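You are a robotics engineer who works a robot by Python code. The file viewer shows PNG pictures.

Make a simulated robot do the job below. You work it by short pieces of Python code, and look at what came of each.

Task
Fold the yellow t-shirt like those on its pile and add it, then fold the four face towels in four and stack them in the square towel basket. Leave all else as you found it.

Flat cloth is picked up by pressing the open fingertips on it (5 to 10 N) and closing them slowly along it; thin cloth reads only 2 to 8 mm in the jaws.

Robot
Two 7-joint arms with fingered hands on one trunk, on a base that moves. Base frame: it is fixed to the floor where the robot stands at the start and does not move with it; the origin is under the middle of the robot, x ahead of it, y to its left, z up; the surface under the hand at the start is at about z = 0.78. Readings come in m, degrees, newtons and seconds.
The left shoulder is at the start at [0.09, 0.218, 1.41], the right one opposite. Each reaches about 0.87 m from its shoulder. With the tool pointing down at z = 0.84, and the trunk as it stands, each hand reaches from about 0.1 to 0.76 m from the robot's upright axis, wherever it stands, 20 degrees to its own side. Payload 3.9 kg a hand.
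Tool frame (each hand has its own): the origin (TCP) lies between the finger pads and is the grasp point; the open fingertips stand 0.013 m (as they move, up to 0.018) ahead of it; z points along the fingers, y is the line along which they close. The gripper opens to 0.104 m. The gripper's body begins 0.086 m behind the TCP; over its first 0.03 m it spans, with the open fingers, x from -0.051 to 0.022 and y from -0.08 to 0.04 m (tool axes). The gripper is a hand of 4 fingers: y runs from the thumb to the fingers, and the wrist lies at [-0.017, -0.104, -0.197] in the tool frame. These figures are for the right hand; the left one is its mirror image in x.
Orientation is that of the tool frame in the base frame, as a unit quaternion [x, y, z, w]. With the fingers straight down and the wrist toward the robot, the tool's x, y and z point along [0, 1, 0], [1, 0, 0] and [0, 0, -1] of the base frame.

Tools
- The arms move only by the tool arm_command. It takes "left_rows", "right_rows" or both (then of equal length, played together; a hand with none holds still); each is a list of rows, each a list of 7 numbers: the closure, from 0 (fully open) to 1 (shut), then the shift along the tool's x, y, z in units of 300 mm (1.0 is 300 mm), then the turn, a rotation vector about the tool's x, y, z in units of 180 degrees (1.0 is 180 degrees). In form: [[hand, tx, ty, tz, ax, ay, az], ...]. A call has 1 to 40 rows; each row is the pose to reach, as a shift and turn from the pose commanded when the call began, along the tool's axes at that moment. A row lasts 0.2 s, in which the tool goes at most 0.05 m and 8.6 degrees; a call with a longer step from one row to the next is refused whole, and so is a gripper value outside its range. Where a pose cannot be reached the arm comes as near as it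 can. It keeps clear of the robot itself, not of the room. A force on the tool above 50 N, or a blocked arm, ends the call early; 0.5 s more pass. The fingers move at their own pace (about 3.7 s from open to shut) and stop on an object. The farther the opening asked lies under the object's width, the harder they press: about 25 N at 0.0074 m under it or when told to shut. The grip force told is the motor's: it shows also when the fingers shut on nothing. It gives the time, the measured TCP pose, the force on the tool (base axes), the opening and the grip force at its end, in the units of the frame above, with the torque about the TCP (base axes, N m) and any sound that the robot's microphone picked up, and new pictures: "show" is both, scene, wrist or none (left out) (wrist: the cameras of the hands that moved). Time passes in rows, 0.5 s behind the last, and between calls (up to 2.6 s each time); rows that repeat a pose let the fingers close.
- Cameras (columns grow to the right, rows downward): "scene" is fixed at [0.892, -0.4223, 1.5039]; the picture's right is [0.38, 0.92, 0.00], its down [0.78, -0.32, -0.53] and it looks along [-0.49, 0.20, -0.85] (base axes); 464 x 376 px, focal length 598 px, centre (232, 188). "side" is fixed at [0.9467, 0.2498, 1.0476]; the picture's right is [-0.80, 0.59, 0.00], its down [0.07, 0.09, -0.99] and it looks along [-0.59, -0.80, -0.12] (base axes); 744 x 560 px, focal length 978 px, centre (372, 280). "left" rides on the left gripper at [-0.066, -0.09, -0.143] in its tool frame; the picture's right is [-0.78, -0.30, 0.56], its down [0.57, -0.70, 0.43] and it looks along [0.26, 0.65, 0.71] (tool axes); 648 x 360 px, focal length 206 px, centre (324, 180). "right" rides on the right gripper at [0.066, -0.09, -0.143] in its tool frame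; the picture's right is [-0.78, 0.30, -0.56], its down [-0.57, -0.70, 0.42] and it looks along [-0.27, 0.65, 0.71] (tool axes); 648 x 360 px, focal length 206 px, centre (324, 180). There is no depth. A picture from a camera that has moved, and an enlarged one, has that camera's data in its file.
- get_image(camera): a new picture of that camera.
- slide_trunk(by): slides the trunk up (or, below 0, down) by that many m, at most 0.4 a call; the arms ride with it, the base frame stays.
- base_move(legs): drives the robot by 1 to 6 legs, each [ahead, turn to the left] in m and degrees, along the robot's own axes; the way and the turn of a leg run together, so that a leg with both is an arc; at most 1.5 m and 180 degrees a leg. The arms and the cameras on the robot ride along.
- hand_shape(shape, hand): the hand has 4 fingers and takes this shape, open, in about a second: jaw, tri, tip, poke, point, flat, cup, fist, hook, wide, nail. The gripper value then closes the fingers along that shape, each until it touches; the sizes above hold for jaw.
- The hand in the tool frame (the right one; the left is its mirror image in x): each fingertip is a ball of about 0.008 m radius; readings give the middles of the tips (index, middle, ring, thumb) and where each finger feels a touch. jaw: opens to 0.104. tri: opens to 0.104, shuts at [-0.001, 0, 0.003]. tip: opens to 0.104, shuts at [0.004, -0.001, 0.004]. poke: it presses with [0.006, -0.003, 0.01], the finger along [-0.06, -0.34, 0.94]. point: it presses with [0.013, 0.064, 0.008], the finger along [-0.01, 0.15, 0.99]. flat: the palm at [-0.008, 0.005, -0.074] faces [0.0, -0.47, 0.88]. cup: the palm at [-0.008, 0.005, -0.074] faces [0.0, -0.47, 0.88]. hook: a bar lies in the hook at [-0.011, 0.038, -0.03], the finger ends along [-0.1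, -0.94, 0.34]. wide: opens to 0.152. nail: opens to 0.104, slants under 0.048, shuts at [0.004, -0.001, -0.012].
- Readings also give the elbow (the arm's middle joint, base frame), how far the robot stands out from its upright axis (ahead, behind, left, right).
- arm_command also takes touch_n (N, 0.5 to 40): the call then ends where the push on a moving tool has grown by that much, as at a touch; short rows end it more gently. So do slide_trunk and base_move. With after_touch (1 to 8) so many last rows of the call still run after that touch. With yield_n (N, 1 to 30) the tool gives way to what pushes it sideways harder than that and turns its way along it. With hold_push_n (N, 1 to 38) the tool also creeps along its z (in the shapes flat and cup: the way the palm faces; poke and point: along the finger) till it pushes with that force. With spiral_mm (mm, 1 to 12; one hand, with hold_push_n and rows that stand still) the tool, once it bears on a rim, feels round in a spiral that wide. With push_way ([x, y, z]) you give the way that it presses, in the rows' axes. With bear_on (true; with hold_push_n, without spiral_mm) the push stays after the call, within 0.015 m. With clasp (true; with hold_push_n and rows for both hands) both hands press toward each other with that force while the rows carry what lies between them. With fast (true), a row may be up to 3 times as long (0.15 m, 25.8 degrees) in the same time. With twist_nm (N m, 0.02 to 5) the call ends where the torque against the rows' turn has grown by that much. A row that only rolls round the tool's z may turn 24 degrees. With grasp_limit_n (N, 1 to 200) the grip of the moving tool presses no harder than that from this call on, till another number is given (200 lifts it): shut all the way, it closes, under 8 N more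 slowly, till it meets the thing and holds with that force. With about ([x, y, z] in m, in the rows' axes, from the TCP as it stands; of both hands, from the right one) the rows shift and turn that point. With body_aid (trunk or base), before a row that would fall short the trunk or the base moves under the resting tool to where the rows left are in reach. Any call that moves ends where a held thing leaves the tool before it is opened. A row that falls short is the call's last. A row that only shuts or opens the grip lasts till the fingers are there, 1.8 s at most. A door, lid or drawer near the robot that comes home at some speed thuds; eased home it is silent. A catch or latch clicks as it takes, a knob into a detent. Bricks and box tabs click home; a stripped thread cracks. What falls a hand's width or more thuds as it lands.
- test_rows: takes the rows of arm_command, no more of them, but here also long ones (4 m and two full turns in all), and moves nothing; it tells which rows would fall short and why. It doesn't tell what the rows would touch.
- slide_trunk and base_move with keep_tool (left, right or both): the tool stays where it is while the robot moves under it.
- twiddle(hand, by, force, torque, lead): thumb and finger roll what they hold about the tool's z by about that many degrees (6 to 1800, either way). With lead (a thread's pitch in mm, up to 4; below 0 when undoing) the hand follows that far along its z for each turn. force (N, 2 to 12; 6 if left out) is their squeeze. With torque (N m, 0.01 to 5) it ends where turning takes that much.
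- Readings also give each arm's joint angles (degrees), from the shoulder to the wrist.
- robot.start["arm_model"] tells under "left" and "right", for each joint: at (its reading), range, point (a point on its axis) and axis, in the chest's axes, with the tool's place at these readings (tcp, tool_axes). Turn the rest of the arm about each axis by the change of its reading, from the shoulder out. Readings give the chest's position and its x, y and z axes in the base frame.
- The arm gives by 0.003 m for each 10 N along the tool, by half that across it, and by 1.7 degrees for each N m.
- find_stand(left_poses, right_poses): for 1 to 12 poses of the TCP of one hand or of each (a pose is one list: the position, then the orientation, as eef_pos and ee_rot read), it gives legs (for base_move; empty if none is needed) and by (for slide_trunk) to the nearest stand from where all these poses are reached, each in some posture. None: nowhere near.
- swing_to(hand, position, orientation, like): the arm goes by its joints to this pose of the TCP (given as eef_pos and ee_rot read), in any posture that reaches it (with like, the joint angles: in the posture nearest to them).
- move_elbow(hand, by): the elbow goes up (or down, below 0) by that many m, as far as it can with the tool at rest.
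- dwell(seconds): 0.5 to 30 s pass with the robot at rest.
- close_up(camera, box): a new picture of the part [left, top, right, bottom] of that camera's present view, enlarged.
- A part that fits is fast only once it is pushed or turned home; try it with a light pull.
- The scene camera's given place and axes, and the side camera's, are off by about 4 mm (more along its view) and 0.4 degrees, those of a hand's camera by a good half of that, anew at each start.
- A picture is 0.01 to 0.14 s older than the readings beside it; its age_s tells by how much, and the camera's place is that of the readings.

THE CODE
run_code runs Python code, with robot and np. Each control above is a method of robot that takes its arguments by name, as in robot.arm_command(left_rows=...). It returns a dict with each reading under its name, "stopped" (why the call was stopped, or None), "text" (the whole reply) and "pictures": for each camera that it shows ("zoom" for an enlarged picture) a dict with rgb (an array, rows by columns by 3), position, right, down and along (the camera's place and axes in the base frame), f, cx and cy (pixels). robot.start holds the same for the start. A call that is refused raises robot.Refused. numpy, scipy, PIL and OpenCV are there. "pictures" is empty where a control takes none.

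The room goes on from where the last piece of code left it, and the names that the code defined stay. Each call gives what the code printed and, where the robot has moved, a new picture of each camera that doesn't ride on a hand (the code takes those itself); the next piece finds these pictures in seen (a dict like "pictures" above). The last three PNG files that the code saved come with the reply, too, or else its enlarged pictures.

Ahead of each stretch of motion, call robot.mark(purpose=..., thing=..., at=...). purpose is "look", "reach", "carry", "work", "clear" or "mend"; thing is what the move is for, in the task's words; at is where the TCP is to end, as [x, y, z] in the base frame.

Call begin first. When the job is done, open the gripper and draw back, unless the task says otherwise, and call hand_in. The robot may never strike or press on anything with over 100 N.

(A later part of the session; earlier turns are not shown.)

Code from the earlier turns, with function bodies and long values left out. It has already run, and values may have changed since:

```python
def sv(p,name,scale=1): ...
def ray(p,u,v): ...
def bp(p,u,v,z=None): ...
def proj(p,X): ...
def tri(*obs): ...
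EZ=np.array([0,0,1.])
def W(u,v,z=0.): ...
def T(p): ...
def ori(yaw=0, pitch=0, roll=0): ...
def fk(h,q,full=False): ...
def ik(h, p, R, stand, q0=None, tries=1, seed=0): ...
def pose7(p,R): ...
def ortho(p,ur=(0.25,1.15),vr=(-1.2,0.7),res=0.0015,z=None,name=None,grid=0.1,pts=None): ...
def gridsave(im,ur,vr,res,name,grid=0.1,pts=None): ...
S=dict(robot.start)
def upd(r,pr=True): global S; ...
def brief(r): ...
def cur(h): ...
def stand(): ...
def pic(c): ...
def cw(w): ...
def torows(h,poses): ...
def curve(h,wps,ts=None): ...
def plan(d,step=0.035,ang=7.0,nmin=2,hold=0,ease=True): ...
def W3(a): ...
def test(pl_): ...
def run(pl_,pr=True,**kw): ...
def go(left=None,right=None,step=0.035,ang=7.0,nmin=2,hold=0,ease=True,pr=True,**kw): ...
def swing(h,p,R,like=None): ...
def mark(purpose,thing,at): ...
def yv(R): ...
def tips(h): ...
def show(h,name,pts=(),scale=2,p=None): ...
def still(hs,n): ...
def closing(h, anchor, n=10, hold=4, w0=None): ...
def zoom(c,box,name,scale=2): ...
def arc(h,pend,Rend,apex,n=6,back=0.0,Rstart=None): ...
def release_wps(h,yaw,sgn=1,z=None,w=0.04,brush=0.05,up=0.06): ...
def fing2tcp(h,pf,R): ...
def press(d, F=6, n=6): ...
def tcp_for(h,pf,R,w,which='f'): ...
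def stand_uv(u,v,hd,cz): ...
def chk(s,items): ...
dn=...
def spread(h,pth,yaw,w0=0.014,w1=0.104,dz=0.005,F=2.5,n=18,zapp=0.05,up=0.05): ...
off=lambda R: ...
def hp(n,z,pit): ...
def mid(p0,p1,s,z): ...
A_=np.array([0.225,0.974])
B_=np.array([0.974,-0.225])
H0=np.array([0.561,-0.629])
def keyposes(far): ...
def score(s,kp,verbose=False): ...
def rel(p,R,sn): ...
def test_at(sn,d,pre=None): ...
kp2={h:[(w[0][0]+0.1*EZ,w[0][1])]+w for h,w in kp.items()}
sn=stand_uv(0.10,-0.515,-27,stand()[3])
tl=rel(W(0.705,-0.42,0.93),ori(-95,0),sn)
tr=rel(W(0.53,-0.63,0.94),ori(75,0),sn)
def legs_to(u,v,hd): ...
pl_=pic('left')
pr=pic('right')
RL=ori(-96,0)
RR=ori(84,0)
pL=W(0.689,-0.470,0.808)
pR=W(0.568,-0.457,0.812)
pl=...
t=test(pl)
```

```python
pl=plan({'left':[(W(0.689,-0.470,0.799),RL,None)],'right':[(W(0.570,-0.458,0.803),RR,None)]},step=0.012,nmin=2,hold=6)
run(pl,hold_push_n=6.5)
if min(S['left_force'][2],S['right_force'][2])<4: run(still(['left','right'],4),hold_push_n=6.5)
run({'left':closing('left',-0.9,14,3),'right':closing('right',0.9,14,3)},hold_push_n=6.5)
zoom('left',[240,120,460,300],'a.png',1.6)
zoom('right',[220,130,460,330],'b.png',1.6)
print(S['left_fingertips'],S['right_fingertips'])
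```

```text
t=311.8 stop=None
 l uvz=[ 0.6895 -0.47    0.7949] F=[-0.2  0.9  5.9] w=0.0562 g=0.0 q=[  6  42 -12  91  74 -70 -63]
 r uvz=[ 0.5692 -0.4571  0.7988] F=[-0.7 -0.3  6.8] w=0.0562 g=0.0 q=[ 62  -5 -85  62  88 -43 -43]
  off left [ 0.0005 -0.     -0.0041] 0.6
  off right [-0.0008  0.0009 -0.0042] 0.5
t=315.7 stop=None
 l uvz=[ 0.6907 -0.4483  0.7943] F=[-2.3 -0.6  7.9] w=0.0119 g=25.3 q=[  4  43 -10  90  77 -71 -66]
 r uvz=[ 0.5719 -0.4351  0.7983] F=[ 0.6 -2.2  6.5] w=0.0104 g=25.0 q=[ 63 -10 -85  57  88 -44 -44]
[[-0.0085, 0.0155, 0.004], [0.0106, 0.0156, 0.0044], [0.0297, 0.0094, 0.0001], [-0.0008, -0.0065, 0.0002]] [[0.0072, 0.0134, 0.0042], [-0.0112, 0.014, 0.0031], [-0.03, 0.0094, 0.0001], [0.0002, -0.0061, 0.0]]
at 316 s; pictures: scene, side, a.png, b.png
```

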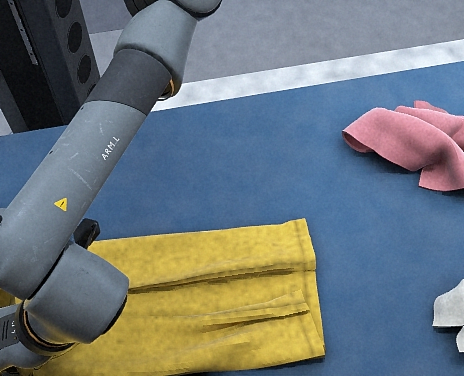

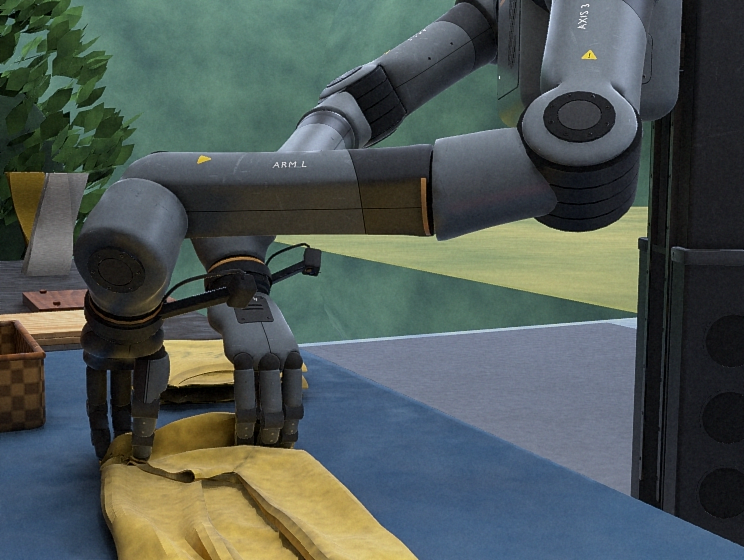

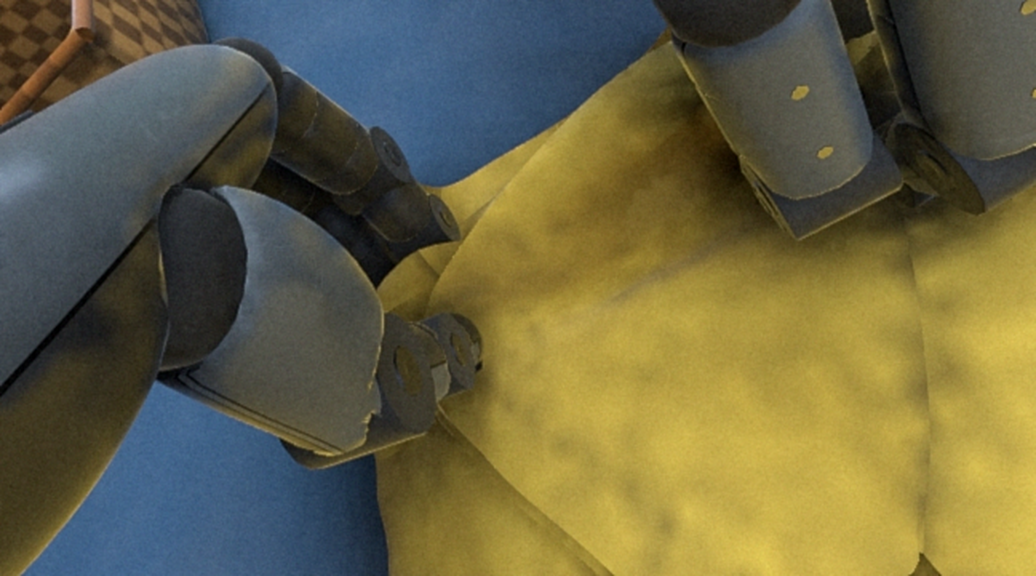

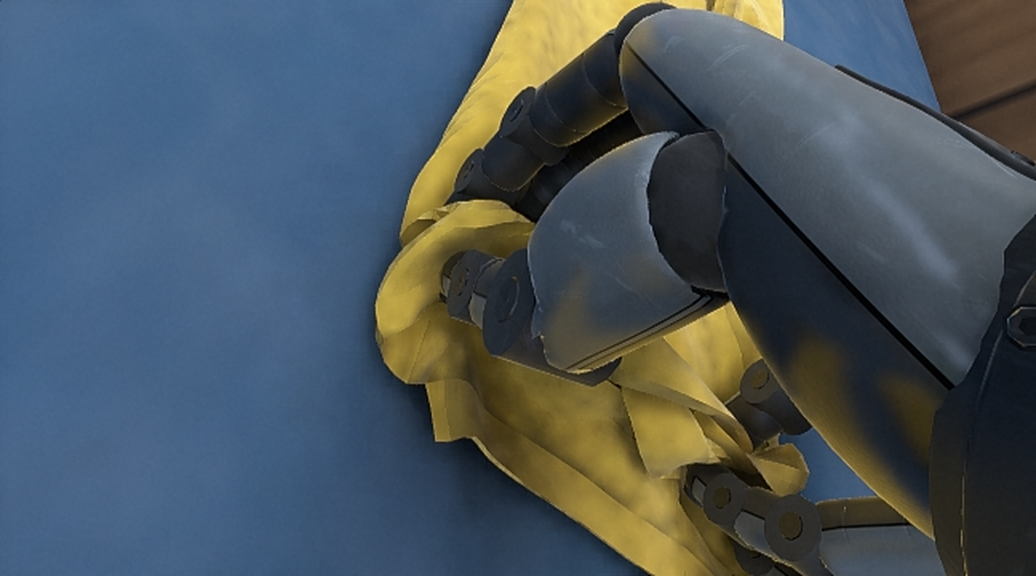

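```python
def pair(mid,z,ax,pit,half=0.06,c=None):
    # ax: strip axis angle (deg, about z, 0 = along v); pit>0: tips point to the hem end (+a)
    b=np.array([np.cos(np.radians(ax)),np.sin(np.radians(ax))]);a=np.array([-b[1],b[0]])
    l=np.array(mid)+half*b+a*(-0.0005);r=np.array(mid)-half*b
    return (W(l[0],l[1],z-0.002),ori(-90+ax,-pit),c),(W(r[0],r[1],z+0.002),ori(90+ax,pit),c)
def gopair(L,**kw):
    pl=plan({'left':[a[0] for a in L],'right':[a[1] for a in L]},**kw);t=test(pl);print(len(pl['left']),t.split('\n')[0][:300]);return pl,t.startswith('every')
print(T(cur('left')[0])-T(cur('right')[0]))
L=[pair((0.627,-0.462),0.85,-7,8),pair((0.592,-0.55),0.895,-11,15),pair(H0-0.05*A_,0.91,-13,15),pair(H0-0.19*A_,0.915,-13,15)]
mark('carry','yellow t-shirt',L[-1][0][0])
pl,ok=gopair(L,step=0.025)
if ok:
    run(pl)
    pl_=pic('left');pr=pic('right');sv(pl_,'a.png',2);sv(pr,'b.png',2)
```

```text
[ 0.11879203 -0.01317209 -0.004     ]
19 every row is in reach
t=320.4 stop=None
 l uvz=[ 0.5771 -0.8263  0.9074] F=[-0.3  0.7 -0.5] w=0.0068 g=24.8 q=[ 47  13 -46  80  50 -80 -19]
 r uvz=[ 0.461  -0.8012  0.9138] F=[ 0.5  0.3 -0.2] w=0.0104 g=24.9 q=[ 45  62 -60 107 121 -56 -73]
  off left [ 0.0005  0.0017 -0.0056] 0.3
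  off right [ 0.0012 -0.0007 -0.0032] 0.5
at 320 s; pictures: scene, side, a.png, b.png
```

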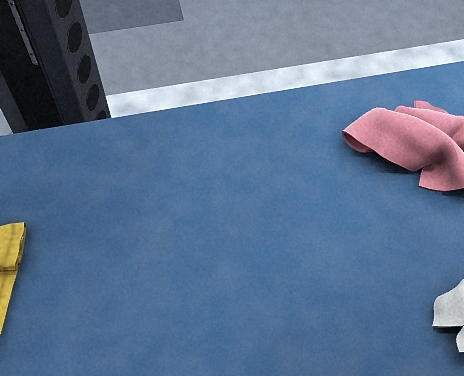

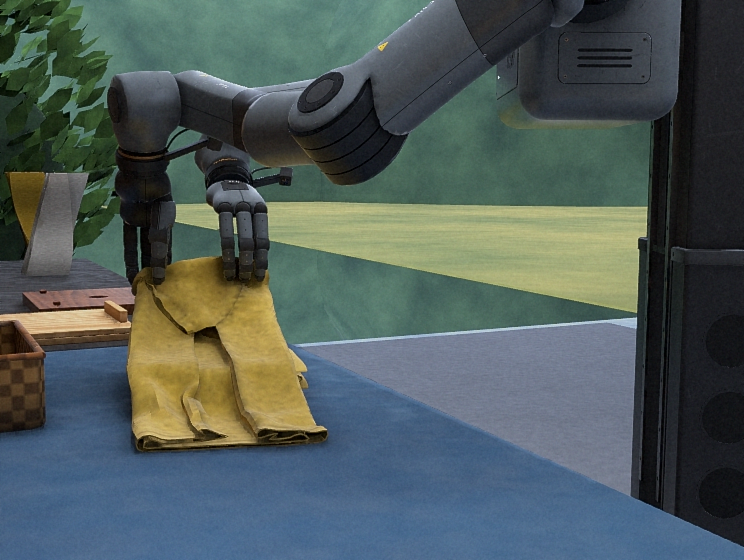

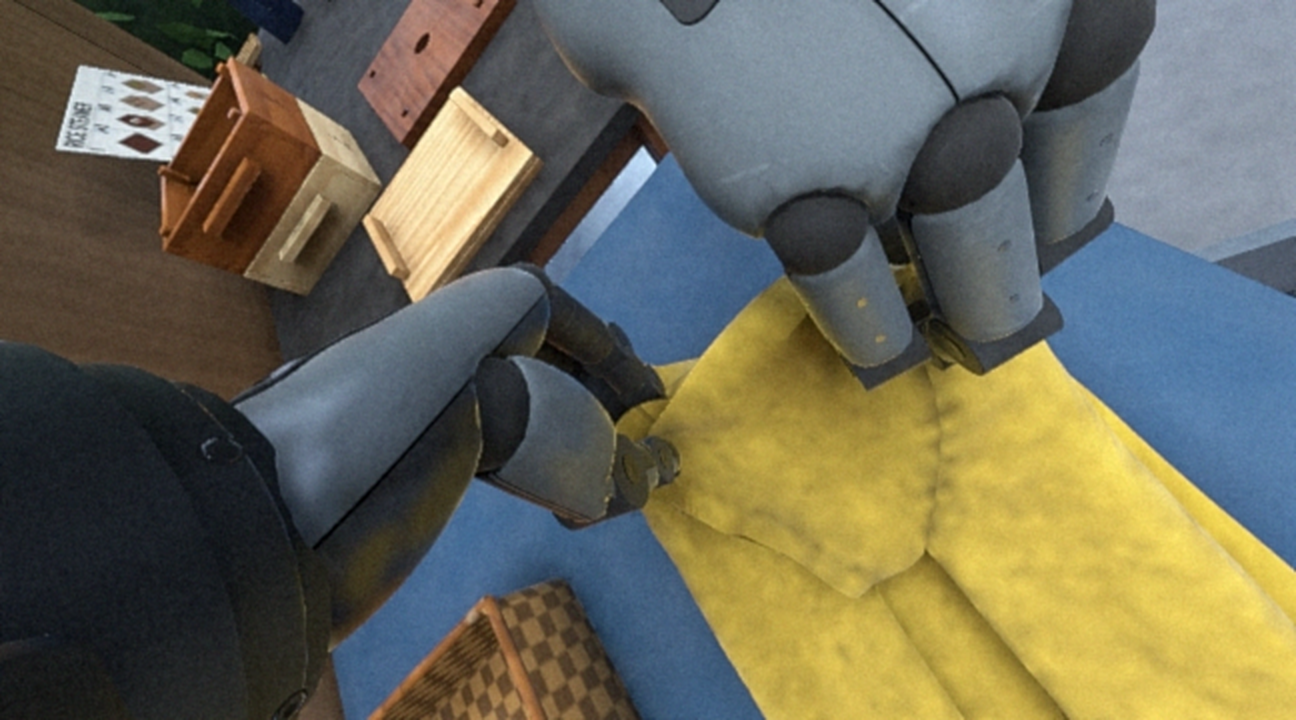

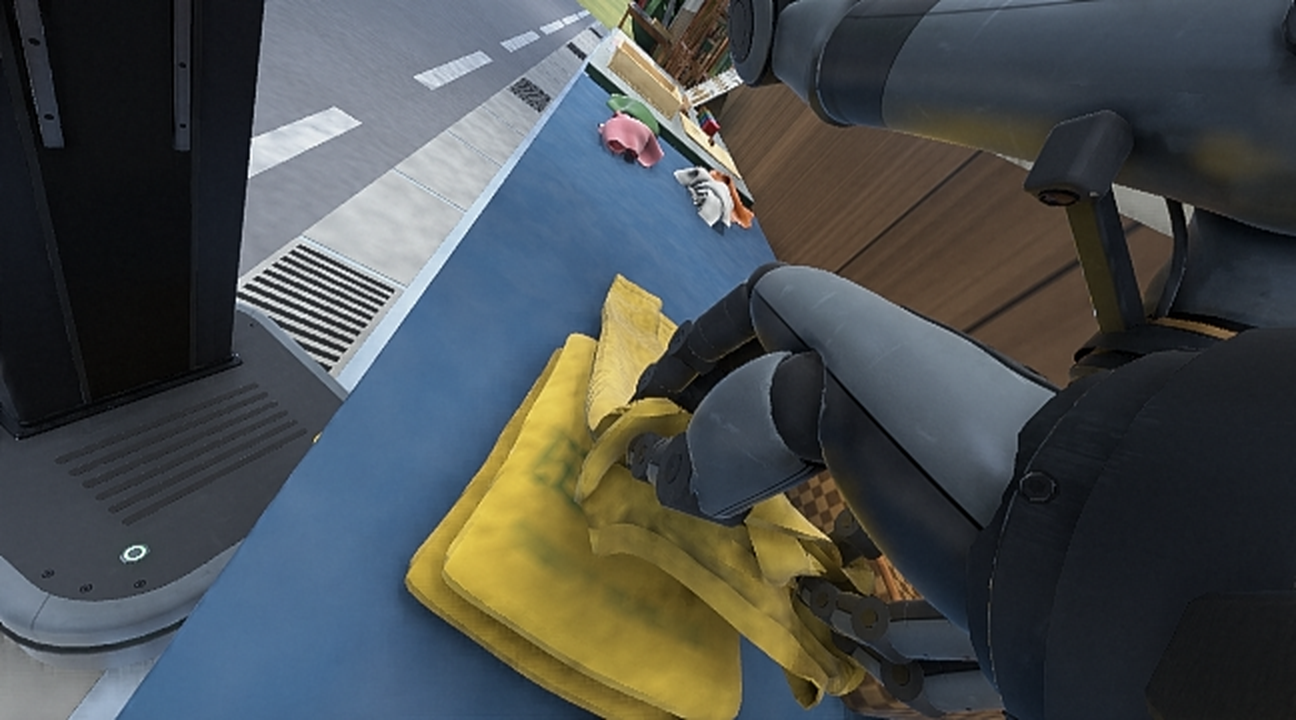

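```python
sd=pic('side');ps=pic('scene')
for n,px,z in [('hem far',(136,449),0.779),('hem near',(327,441),0.779),('pile far bottom',(135,405),0.779),('pile near bottom',(303,398),0.779)]:
    print(n,np.round(T(bp(sd,*px,z)),3))
print('scene hem near',np.round(T(bp(ps,25,223,0.785)),3),np.round(T(bp(ps,2,332,0.785)),3))
ortho(pr,(0.33,0.75),(-0.95,-0.45),0.0006,0.81,'a.png',0.05)
ortho(pl_,(0.33,0.75),(-0.95,-0.45),0.0006,0.81,'b.png',0.05);
```

```text
hem far [ 0.687 -0.499  0.779]
hem near [ 0.514 -0.443  0.779]
pile far bottom [ 0.649 -0.67   0.779]
pile near bottom [ 0.467 -0.617  0.779]
scene hem near [ 0.502 -0.452  0.785] [ 0.652 -0.485  0.785]
at 321 s; pictures: a.png, b.png
```

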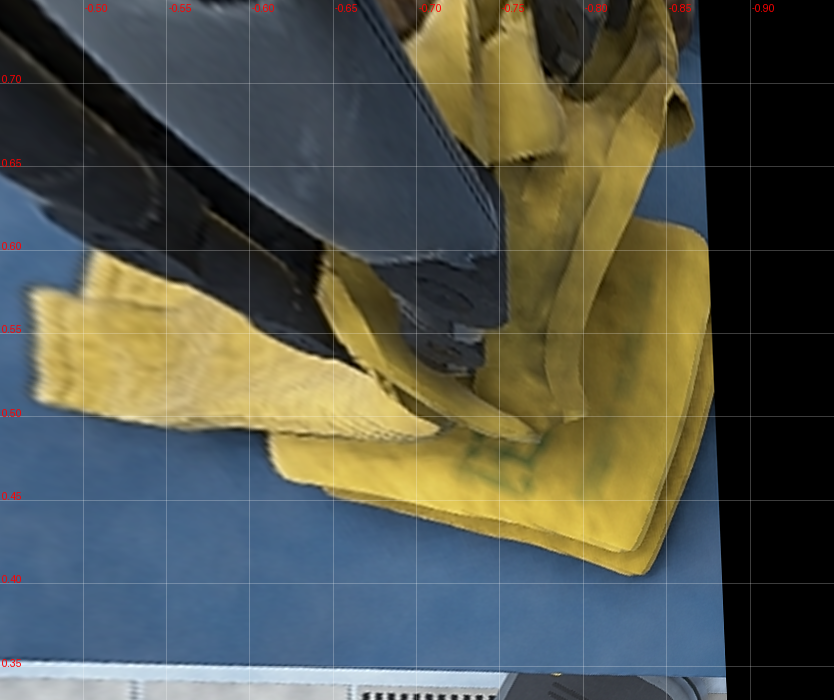

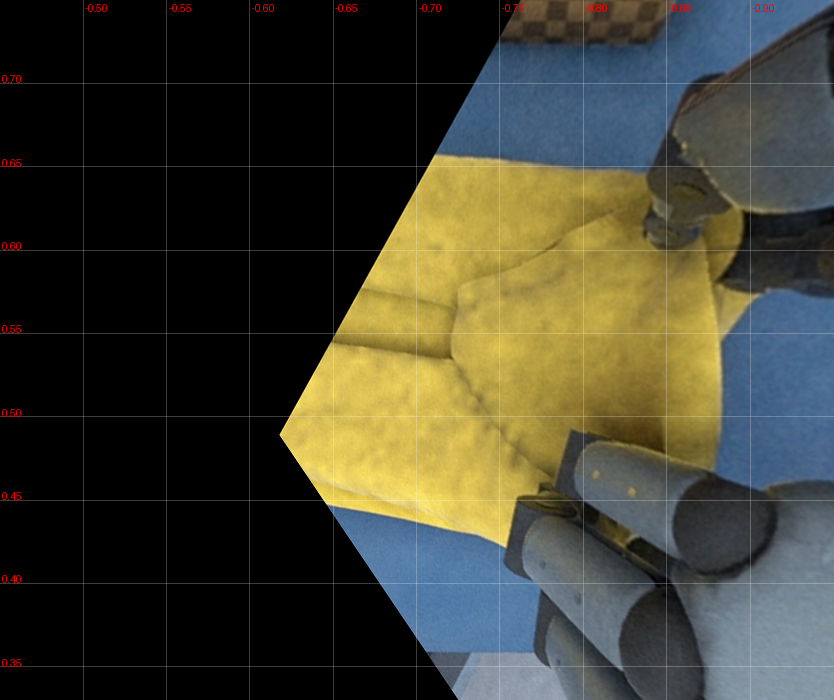

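```python
L=[pair(H0-0.26*A_,0.925,-13,15),pair(H0-0.325*A_,0.94,-13,12)]
mark('carry','yellow t-shirt',L[-1][0][0])
pl,ok=gopair(L,step=0.02)
if ok:
    run(pl)
    pl_=pic('left');pr=pic('right');sv(pl_,'a.png',2);sv(pr,'b.png',2)
    sd=zoom('side',[100,230,340,430],'c.png',1.5)
```

```text
9 every row is in reach
t=323.1 stop=None
 l uvz=[ 0.5451 -0.9592  0.9374] F=[-0.4  0.7 -0.3] w=0.0068 g=25.5 q=[ 72  -5 -56  44  66 -66 -21]
 r uvz=[ 0.4288 -0.9314  0.9418] F=[ 0.2 -0.1 -0.2] w=0.0104 g=25.1 q=[ 44  73 -54  98 130 -69 -86]
at 324 s; pictures: scene, side, a.png, b.png, c.png
```

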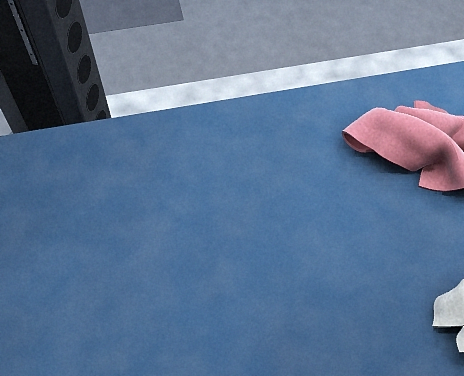

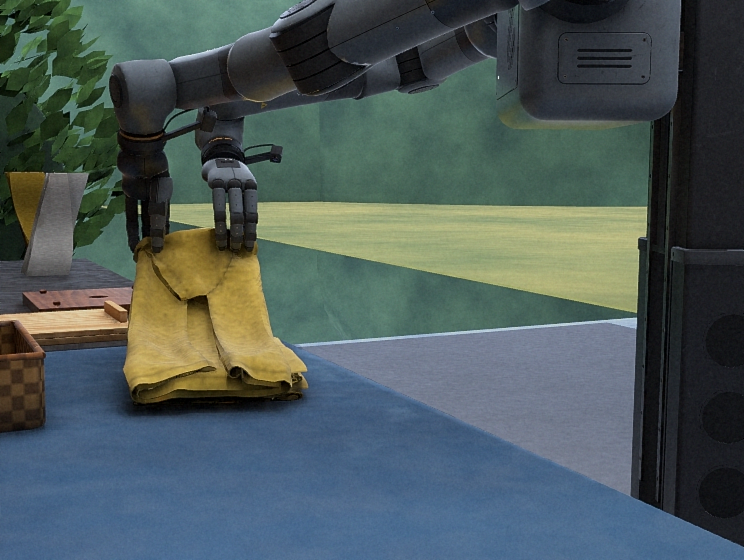

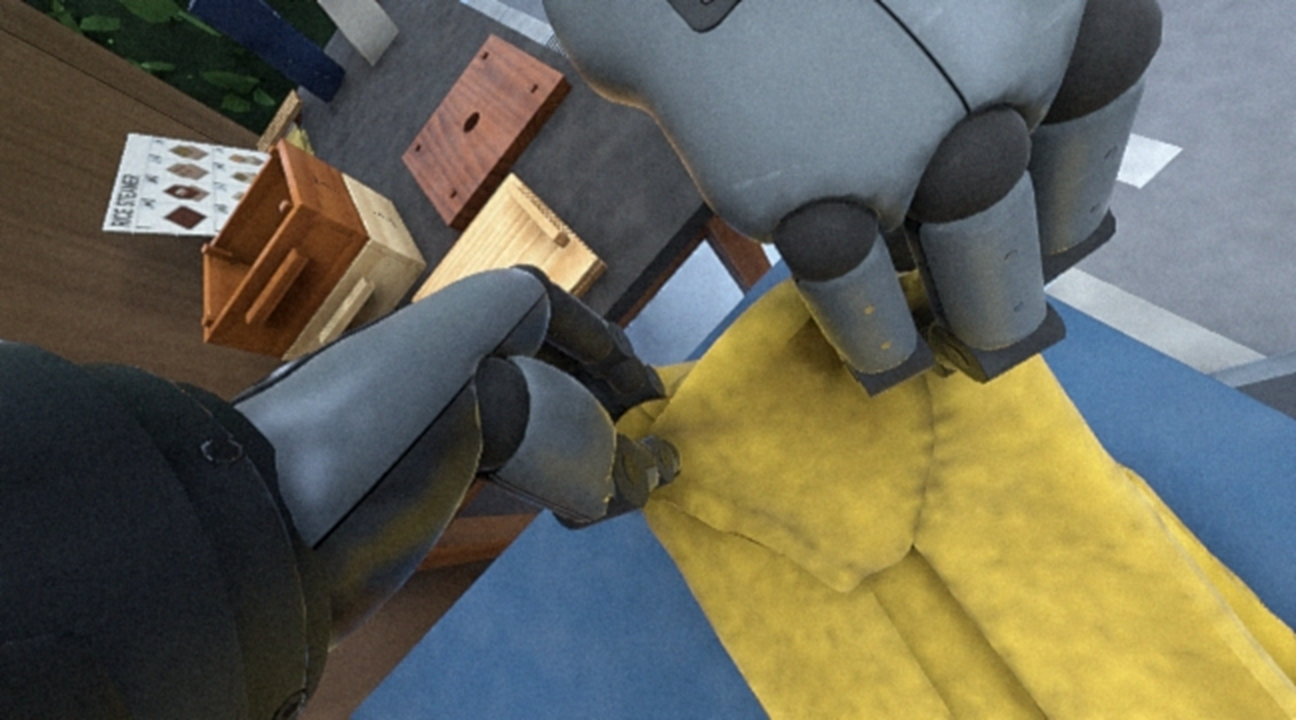

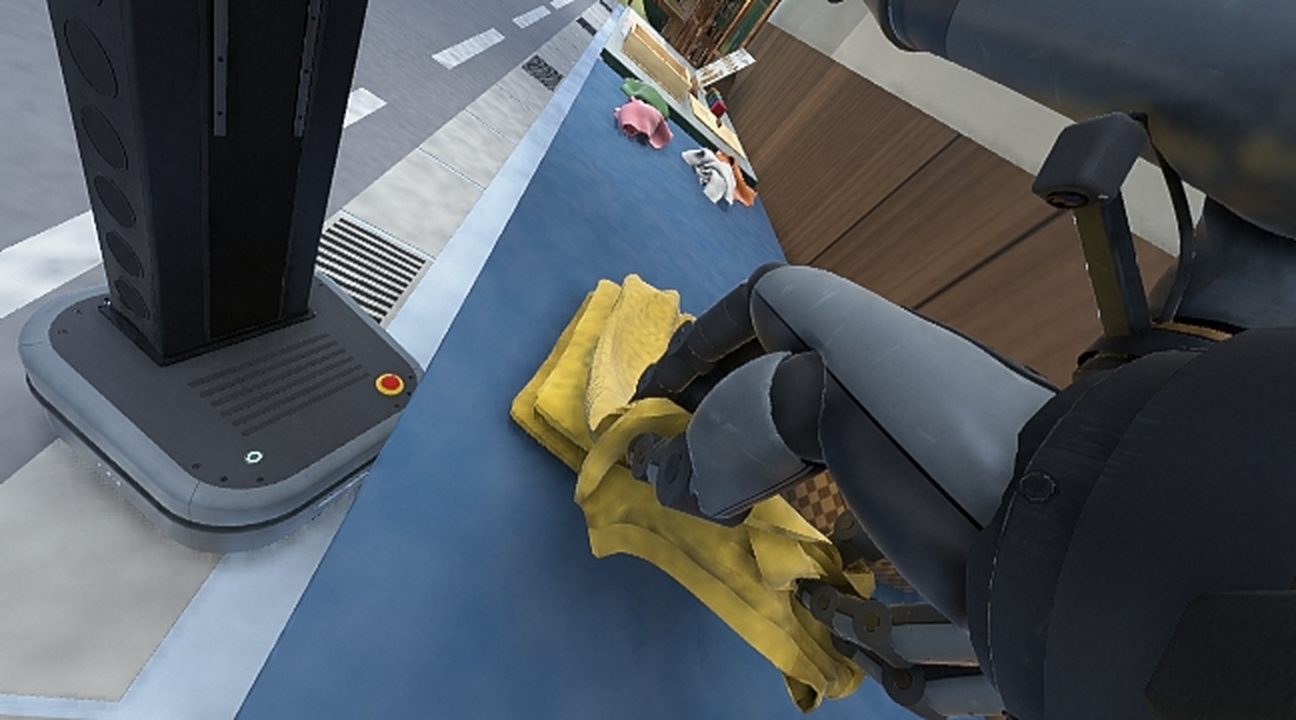

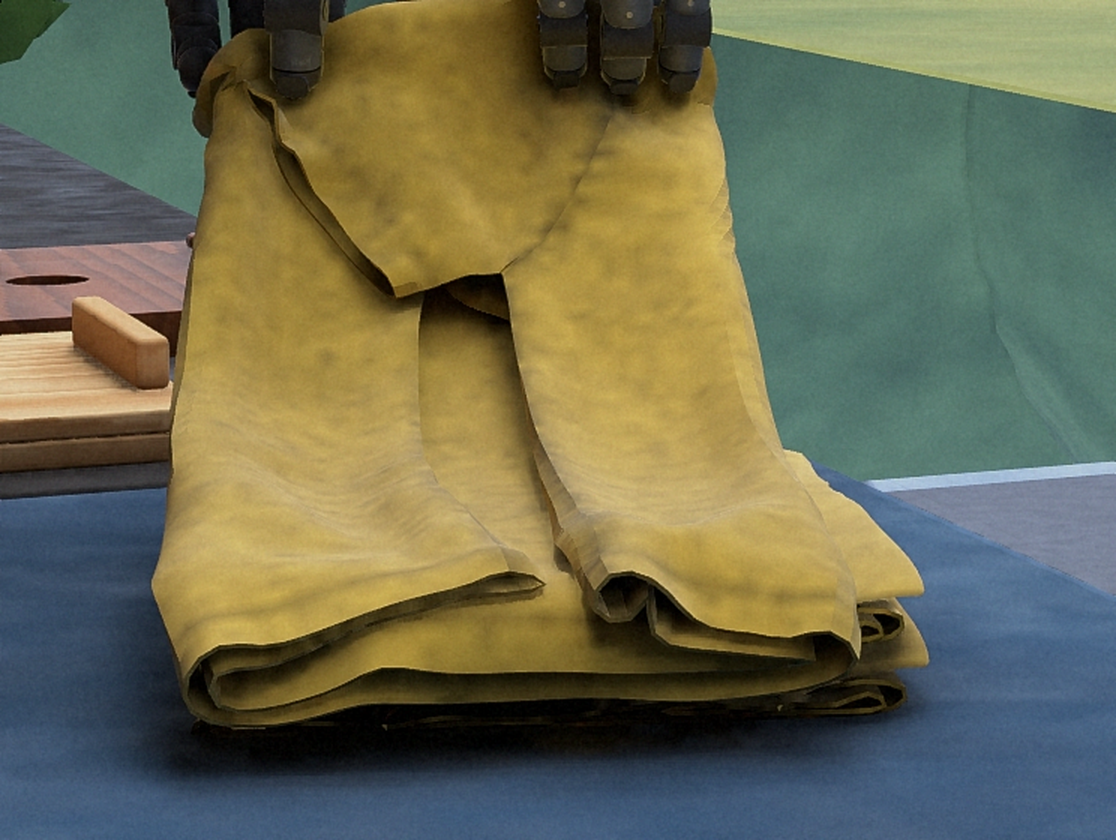

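```python
k=sd['rgb'].shape[1]/1116
print(sd['rgb'].shape)
print('hem near',tri((sd,858*k,645*k),(pr,316,137.5)))
print('pile top near',tri((sd,922*k,592*k),(pr,303,140.5)))
print('pile top fold near',tri((sd,795*k,455*k),(pr,268,207)))
```

```text
(560, 744, 3)
hem near (array([ 0.39961888, -0.64776494,  0.80963314]), [array([-13.4,   0.6]), array([-1.5, -1.4])])
pile top near (array([ 0.35420356, -0.68798099,  0.81060579]), [array([-12.8,   1.5]), array([-1.6, -1.7])])
pile top fold near (array([ 0.26927041, -0.89630546,  0.81037901]), [array([-9.7, -0.2]), array([-2.5, -1.9])])
at 324 s; pictures: none, as the robot has not moved
```

```python
L=[pair(H0-0.328*A_-0.02*B_,0.99,-13,8)]
mark('carry','yellow t-shirt',L[-1][0][0])
pl,ok=gopair(L,step=0.014)
if ok:
    run(pl)
    pl_=pic('left');pr=pic('right');sv(pl_,'a.png',2);zoom('right',[220,90,400,250],'b.png',1.7)
    sd=zoom('side',[100,230,340,430],'c.png',1.5)
```

```text
5 every row is in reach
t=325.1 stop=None
 l uvz=[ 0.5266 -0.9578  0.9888] F=[-0.5  0.8 -0.6] w=0.0068 g=24.7 q=[ 70   4 -57  63  67 -67 -11]
 r uvz=[ 0.4095 -0.9305  0.9926] F=[ 0.5  0.  -0.1] w=0.0104 g=24.8 q=[ 45  81 -51 108 130 -69 -79]
at 325 s; pictures: scene, side, a.png, b.png, c.png
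```

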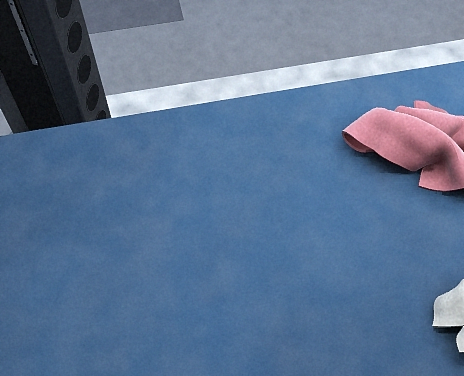

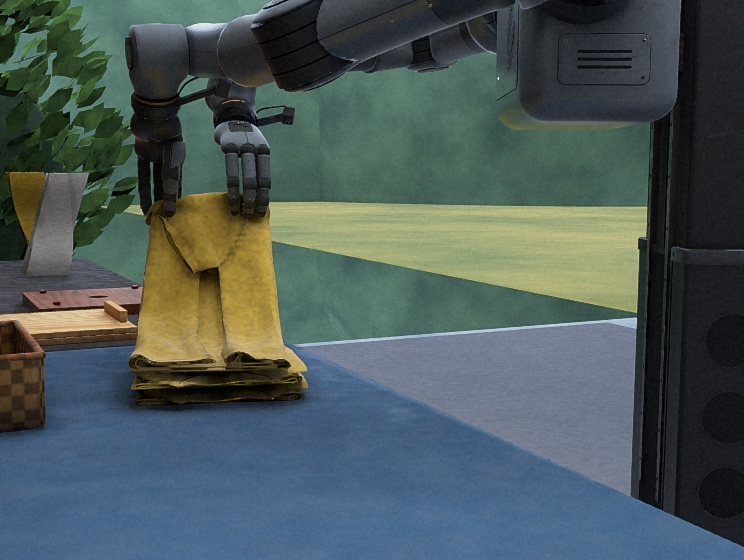

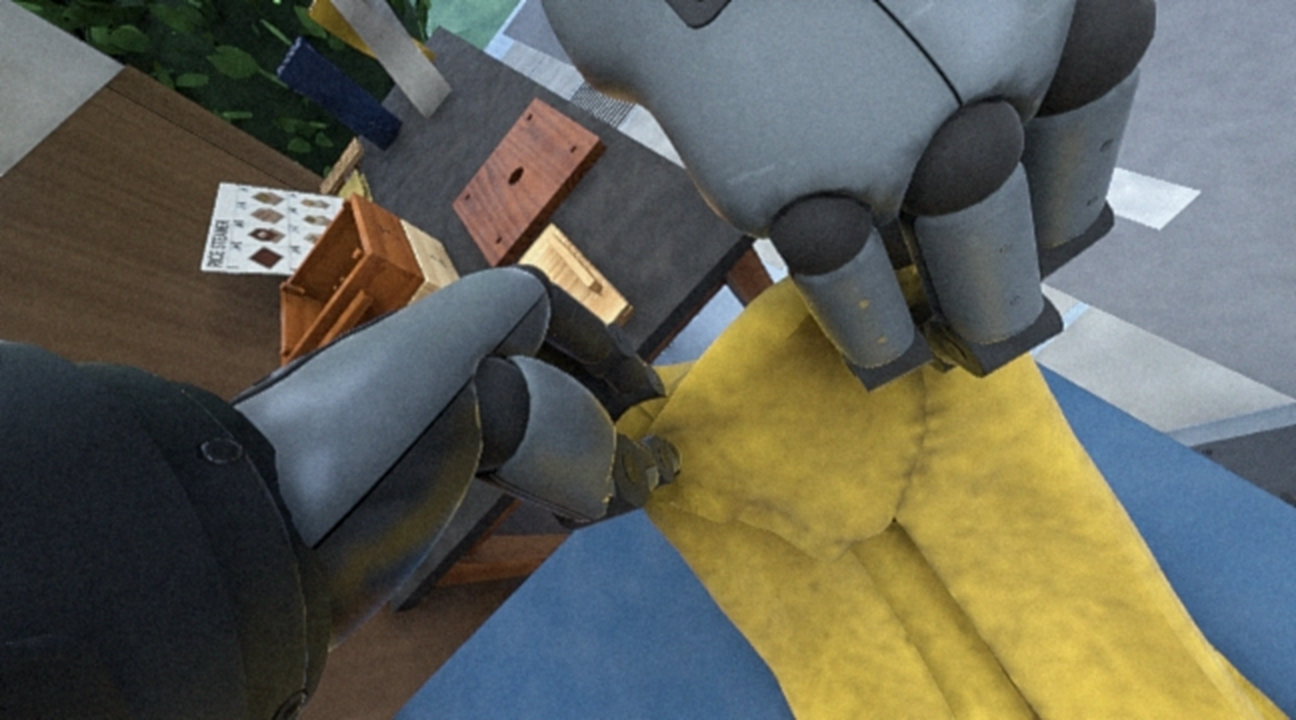

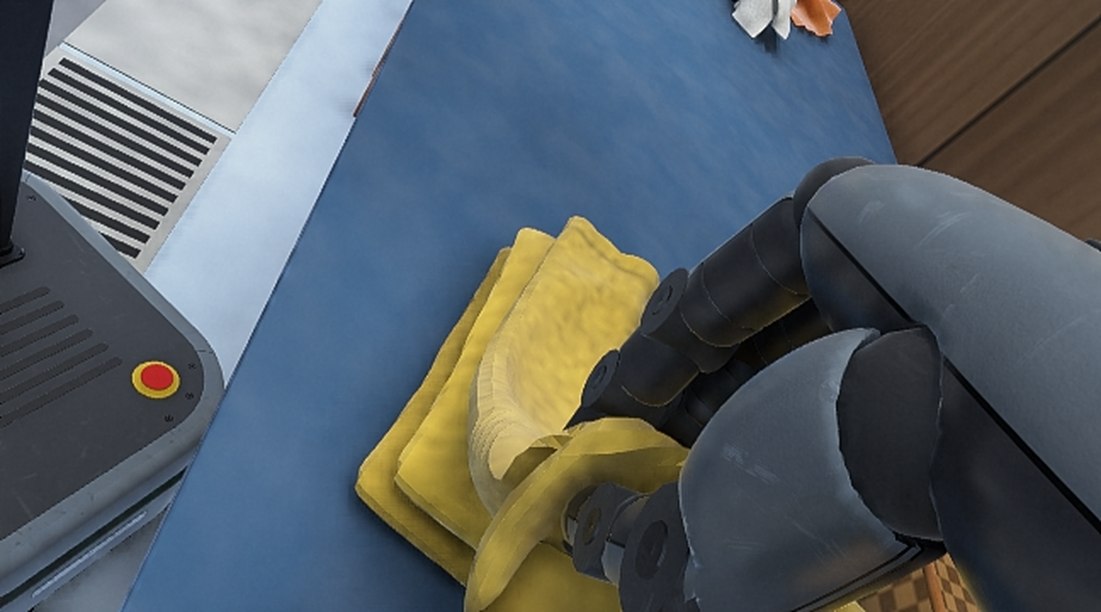

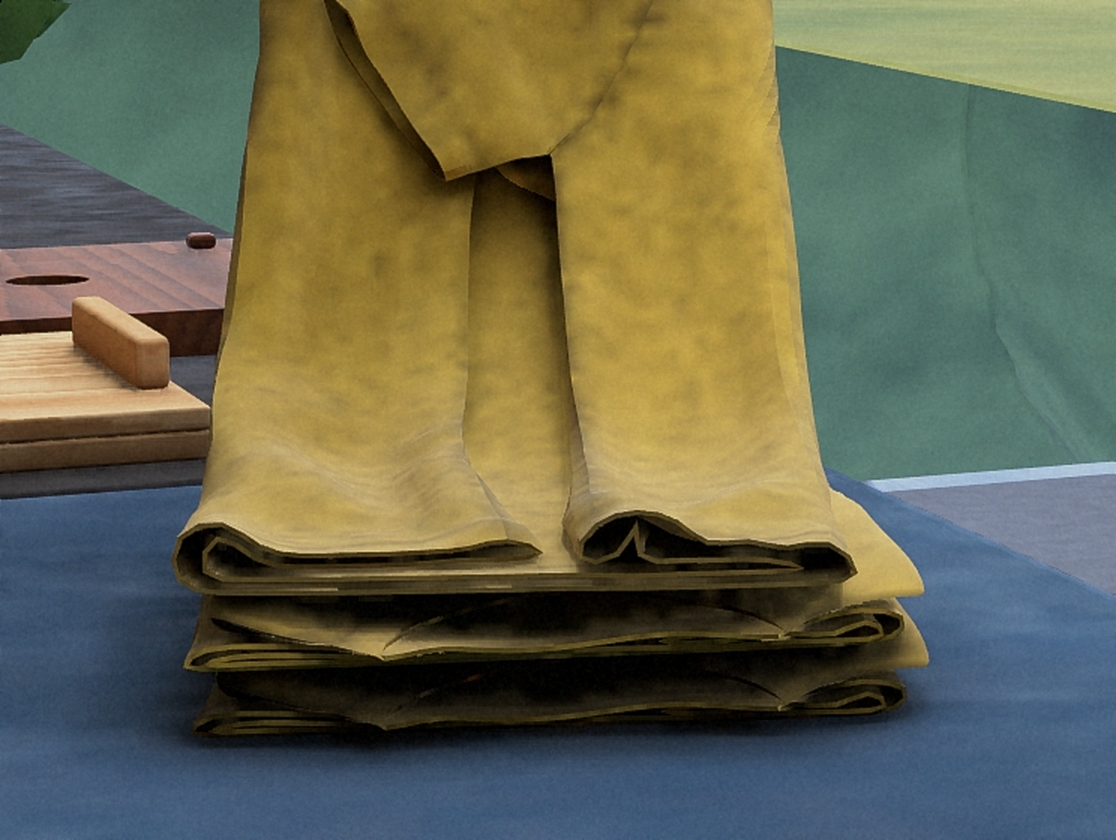

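```python
def X(x,lat=-0.008): return H0-x*A_+lat*B_
L=[pair(X(0.315,-0.016),0.95,-13,6),pair(X(0.275,-0.013),0.945,-13,-2),pair(X(0.225),0.945,-13,-10),pair(X(0.175),0.93,-13,-18),pair(X(0.14),0.90,-13,-25),pair(X(0.125),0.875,-13,-30)]
mark('work','yellow t-shirt',L[-1][0][0])
pl,ok=gopair(L,step=0.018,ang=5)
if ok:
    run(pl)
    pl_=pic('left');pr=pic('right');sv(pl_,'a.png',2);sv(pr,'b.png',2)
    sd=zoom('side',[100,230,340,430],'c.png',1.5)
```

```text
16 every row is in reach
t=329.0 stop=None
 l uvz=[ 0.5828 -0.7641  0.8718] F=[-0.8  0.5  0.3] w=0.0054 g=25.0 q=[ 23  35 -38  94  95 -42 -61]
 r uvz=[ 0.4648 -0.7358  0.8761] F=[ 0.4 -0.9  0.7] w=0.0079 g=24.9 q=[ 62  40 -84 113  67 -72 -18]
at 329 s; pictures: scene, side, a.png, b.png, c.png
```

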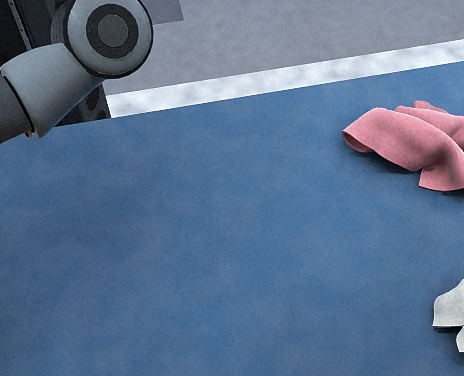

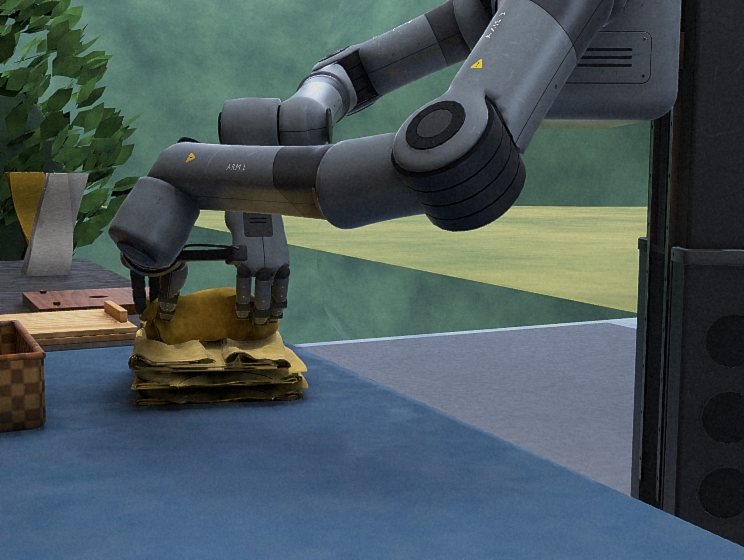

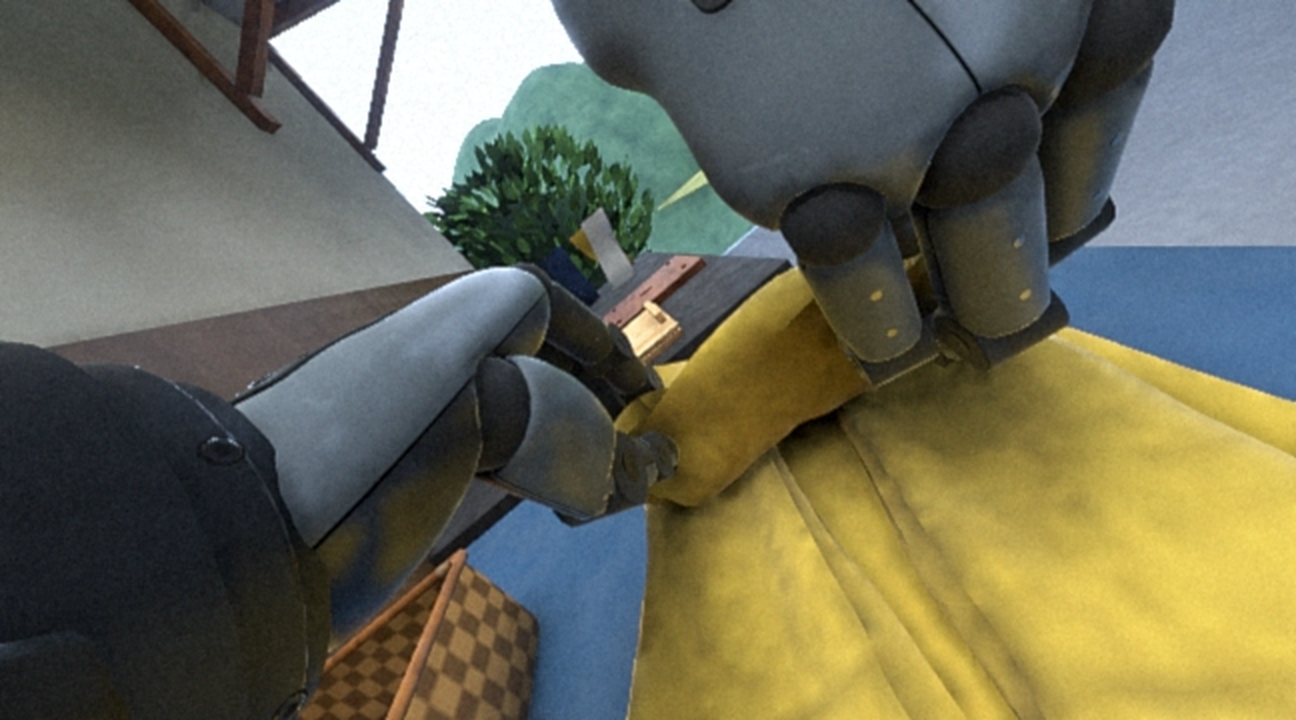

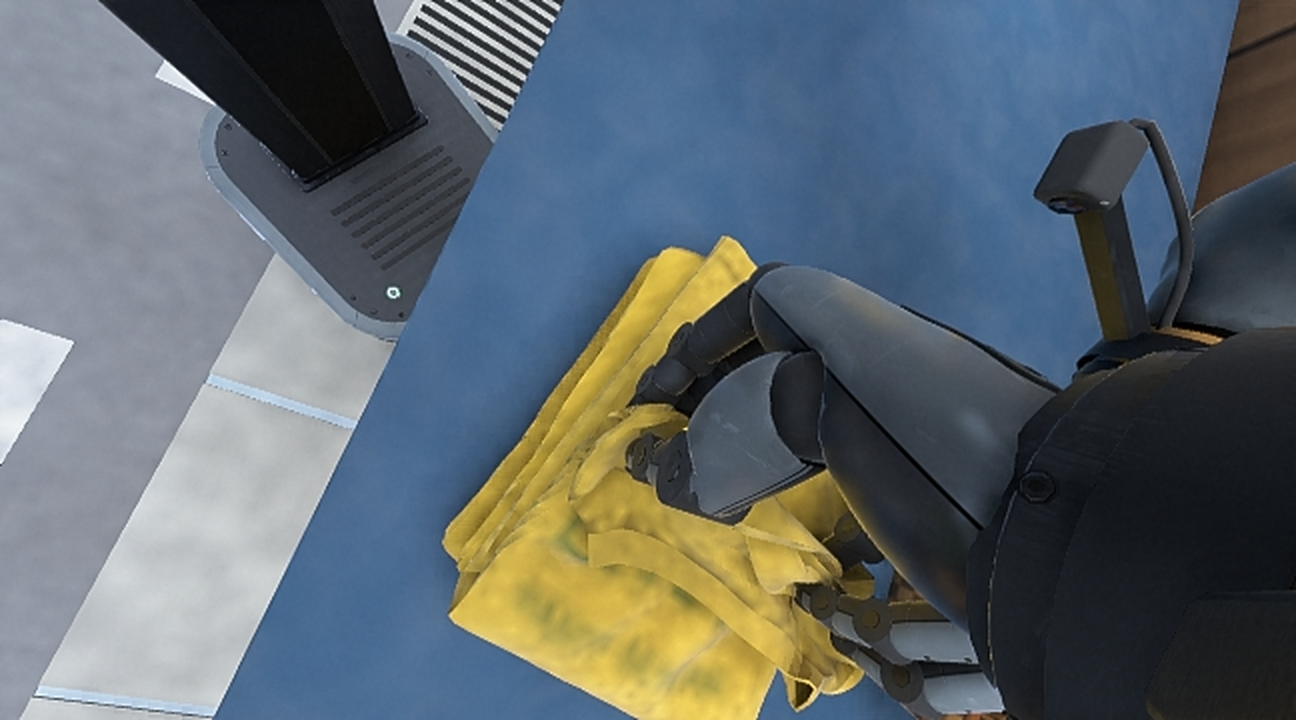

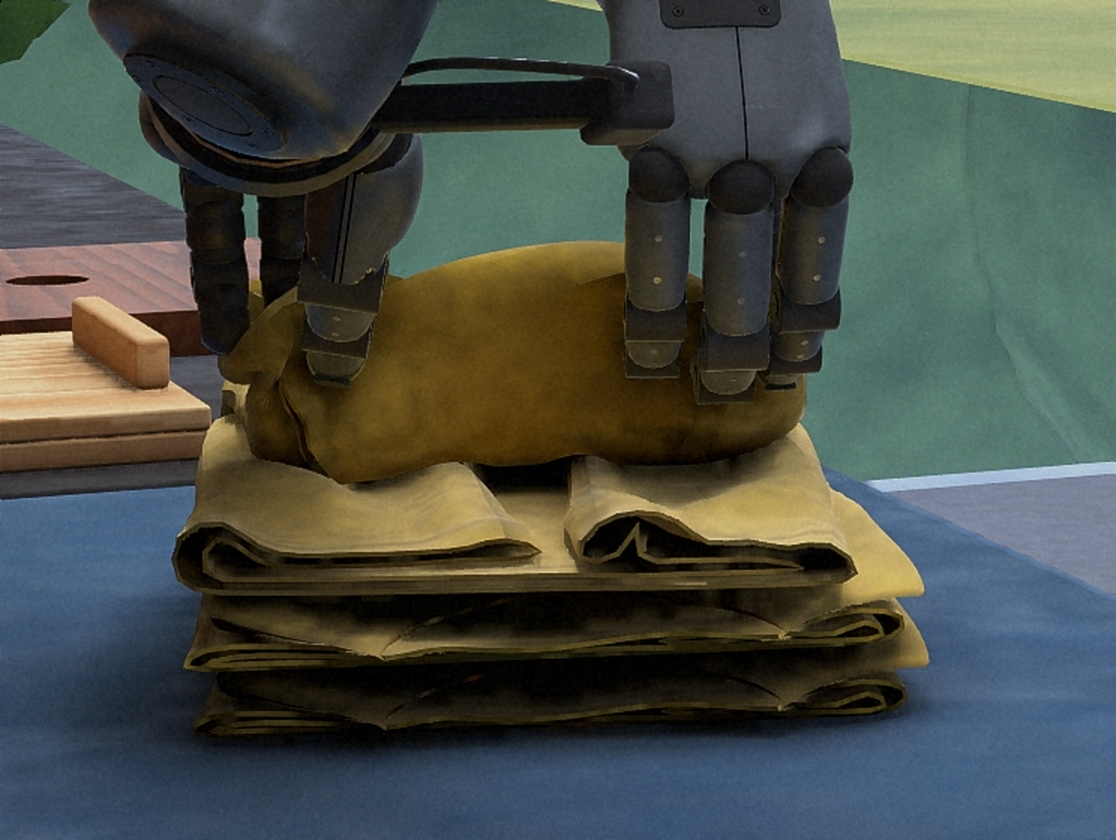

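```python
def xl(p):
    q=T(p)[:2]-H0;return np.round([-q@A_,q@B_,p[2]],3)
for n,px,z in [('fold near',(450,617),0.84),('fold near',(450,617),0.85),('hem near',(725,237),0.825),('pile top fold near',(457,565),0.808),('pile low fold near',(445,543),0.79),('pile shoulder near',(663,249),0.808),('collar near',(590,567),0.86)]:
    print(n,xl(bp(pr,px[0]/2,px[1]/2,z)))
print(xl(cur('left')[0]),xl(cur('right')[0]))
ortho(pr,(0.33,0.75),(-0.95,-0.55),0.0006,0.845,'a.png',0.05);
```

```text
fold near [ 0.236 -0.089  0.84 ]
fold near [ 0.231 -0.091  0.85 ]
hem near [-0.006 -0.076  0.825]
pile top fold near [ 0.229 -0.094  0.808]
pile low fold near [ 0.229 -0.104  0.79 ]
pile shoulder near [ 0.018 -0.101  0.808]
collar near [ 0.184 -0.053  0.86 ]
[0.127 0.052 0.872] [ 0.126 -0.07   0.876]
at 329 s; pictures: a.png
```

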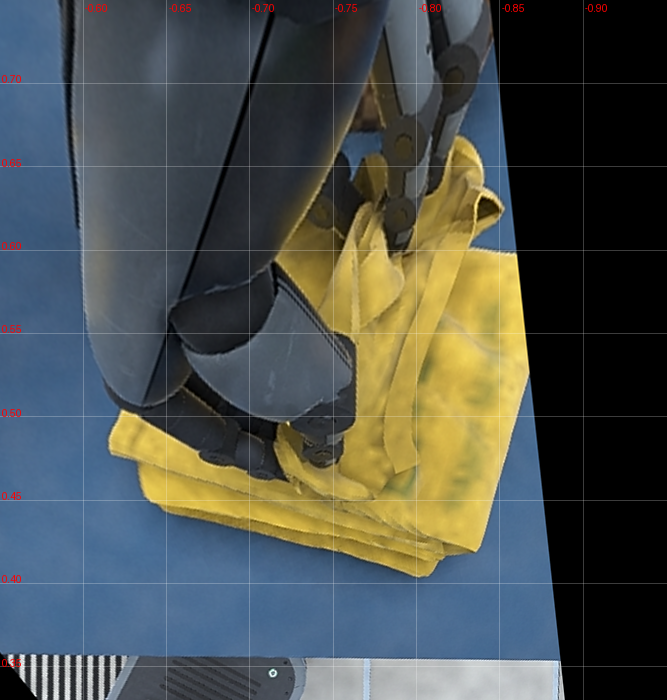

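```python
def hitx(p,u,v,x):
    o,d=ray(p,u,v);n=W(A_[0],A_[1],0);c=W(*(H0-x*A_),0);t=((c-o)@n)/(d@n);return xl(o+t*d)
for n,px,x in [('hem bottom',(500,592),-0.006),('flap top',(400,550),-0.006),('crease top',(205,522),-0.006),('valley',(350,483),0.125),('flap at pinch',(650,463),0.125),('tuck top',(550,242),0.11),('L thumb tip',(330,387),0.12),('R mid',(727,403),0.12),('table',(205,735),0.0)]:
    print(n,hitx(sd,px[0]*k,px[1]*k,x))
print([xl(t) for t in tips('left')],[xl(t) for t in tips('right')])
```

```text
hem bottom [-0.006  0.017  0.82 ]
flap top [-0.006  0.042  0.832]
crease top [-0.006  0.092  0.842]
valley [0.125 0.051 0.827]
flap at pinch [ 0.125 -0.037  0.829]
tuck top [ 0.11  -0.007  0.898]
L thumb tip [0.12  0.056 0.856]
R mid [ 0.12  -0.059  0.847]
table [-0.     0.094  0.784]
[array([0.143, 0.044, 0.875]), array([0.141, 0.062, 0.875]), array([0.132, 0.082, 0.875]), array([0.123, 0.051, 0.868])] [array([ 0.118, -0.077,  0.867]), array([ 0.114, -0.058,  0.867]), array([ 0.117, -0.039,  0.871]), array([ 0.132, -0.069,  0.878])]
at 329 s; pictures: none, as the robot has not moved
```

```python
def rear(x,z,pit,w,latl=0.05,latr=-0.068):
    RL=ori(-103,-pit);RR=ori(77,pit)
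    l=H0-x*A_+latl*B_;r=H0-x*A_+latr*B_
    return (tcp_for('left',W(l[0],l[1],z),RL,w,'f'),RL,cw(w)),(tcp_for('right',W(r[0],r[1],z+0.004),RR,w,'t'),RR,cw(w))
L=[pair(X(0.115),0.864,-13,-30)]
mark('clear','yellow t-shirt',L[-1][0][0])
L+=[rear(0.14,0.876,-20,0.03),rear(0.175,0.878,0,0.06),rear(0.203,0.868,15,0.082),rear(0.205,0.853,18,0.085)]
pl,ok=gopair(L,step=0.012,ang=3.5)
if ok:
    run(pl)
    pl_=pic('left');pr=pic('right');sv(pl_,'a.png',2);sv(pr,'b.png',2)
    sd=zoom('side',[100,230,340,430],'c.png',1.5)
```

```text
17 every row is in reach
t=332.9 stop=None
 l uvz=[ 0.575  -0.7935  0.8718] F=[0.  0.6 0. ] w=0.0875 g=0.1 q=[ 52  24 -62  84  62 -70 -13]
 r uvz=[ 0.4595 -0.7666  0.8752] F=[0.2 0.  0.4] w=0.0871 g=0.1 q=[ 39  56 -59 105 117 -53 -75]
at 333 s; pictures: scene, side, a.png, b.png, c.png
```

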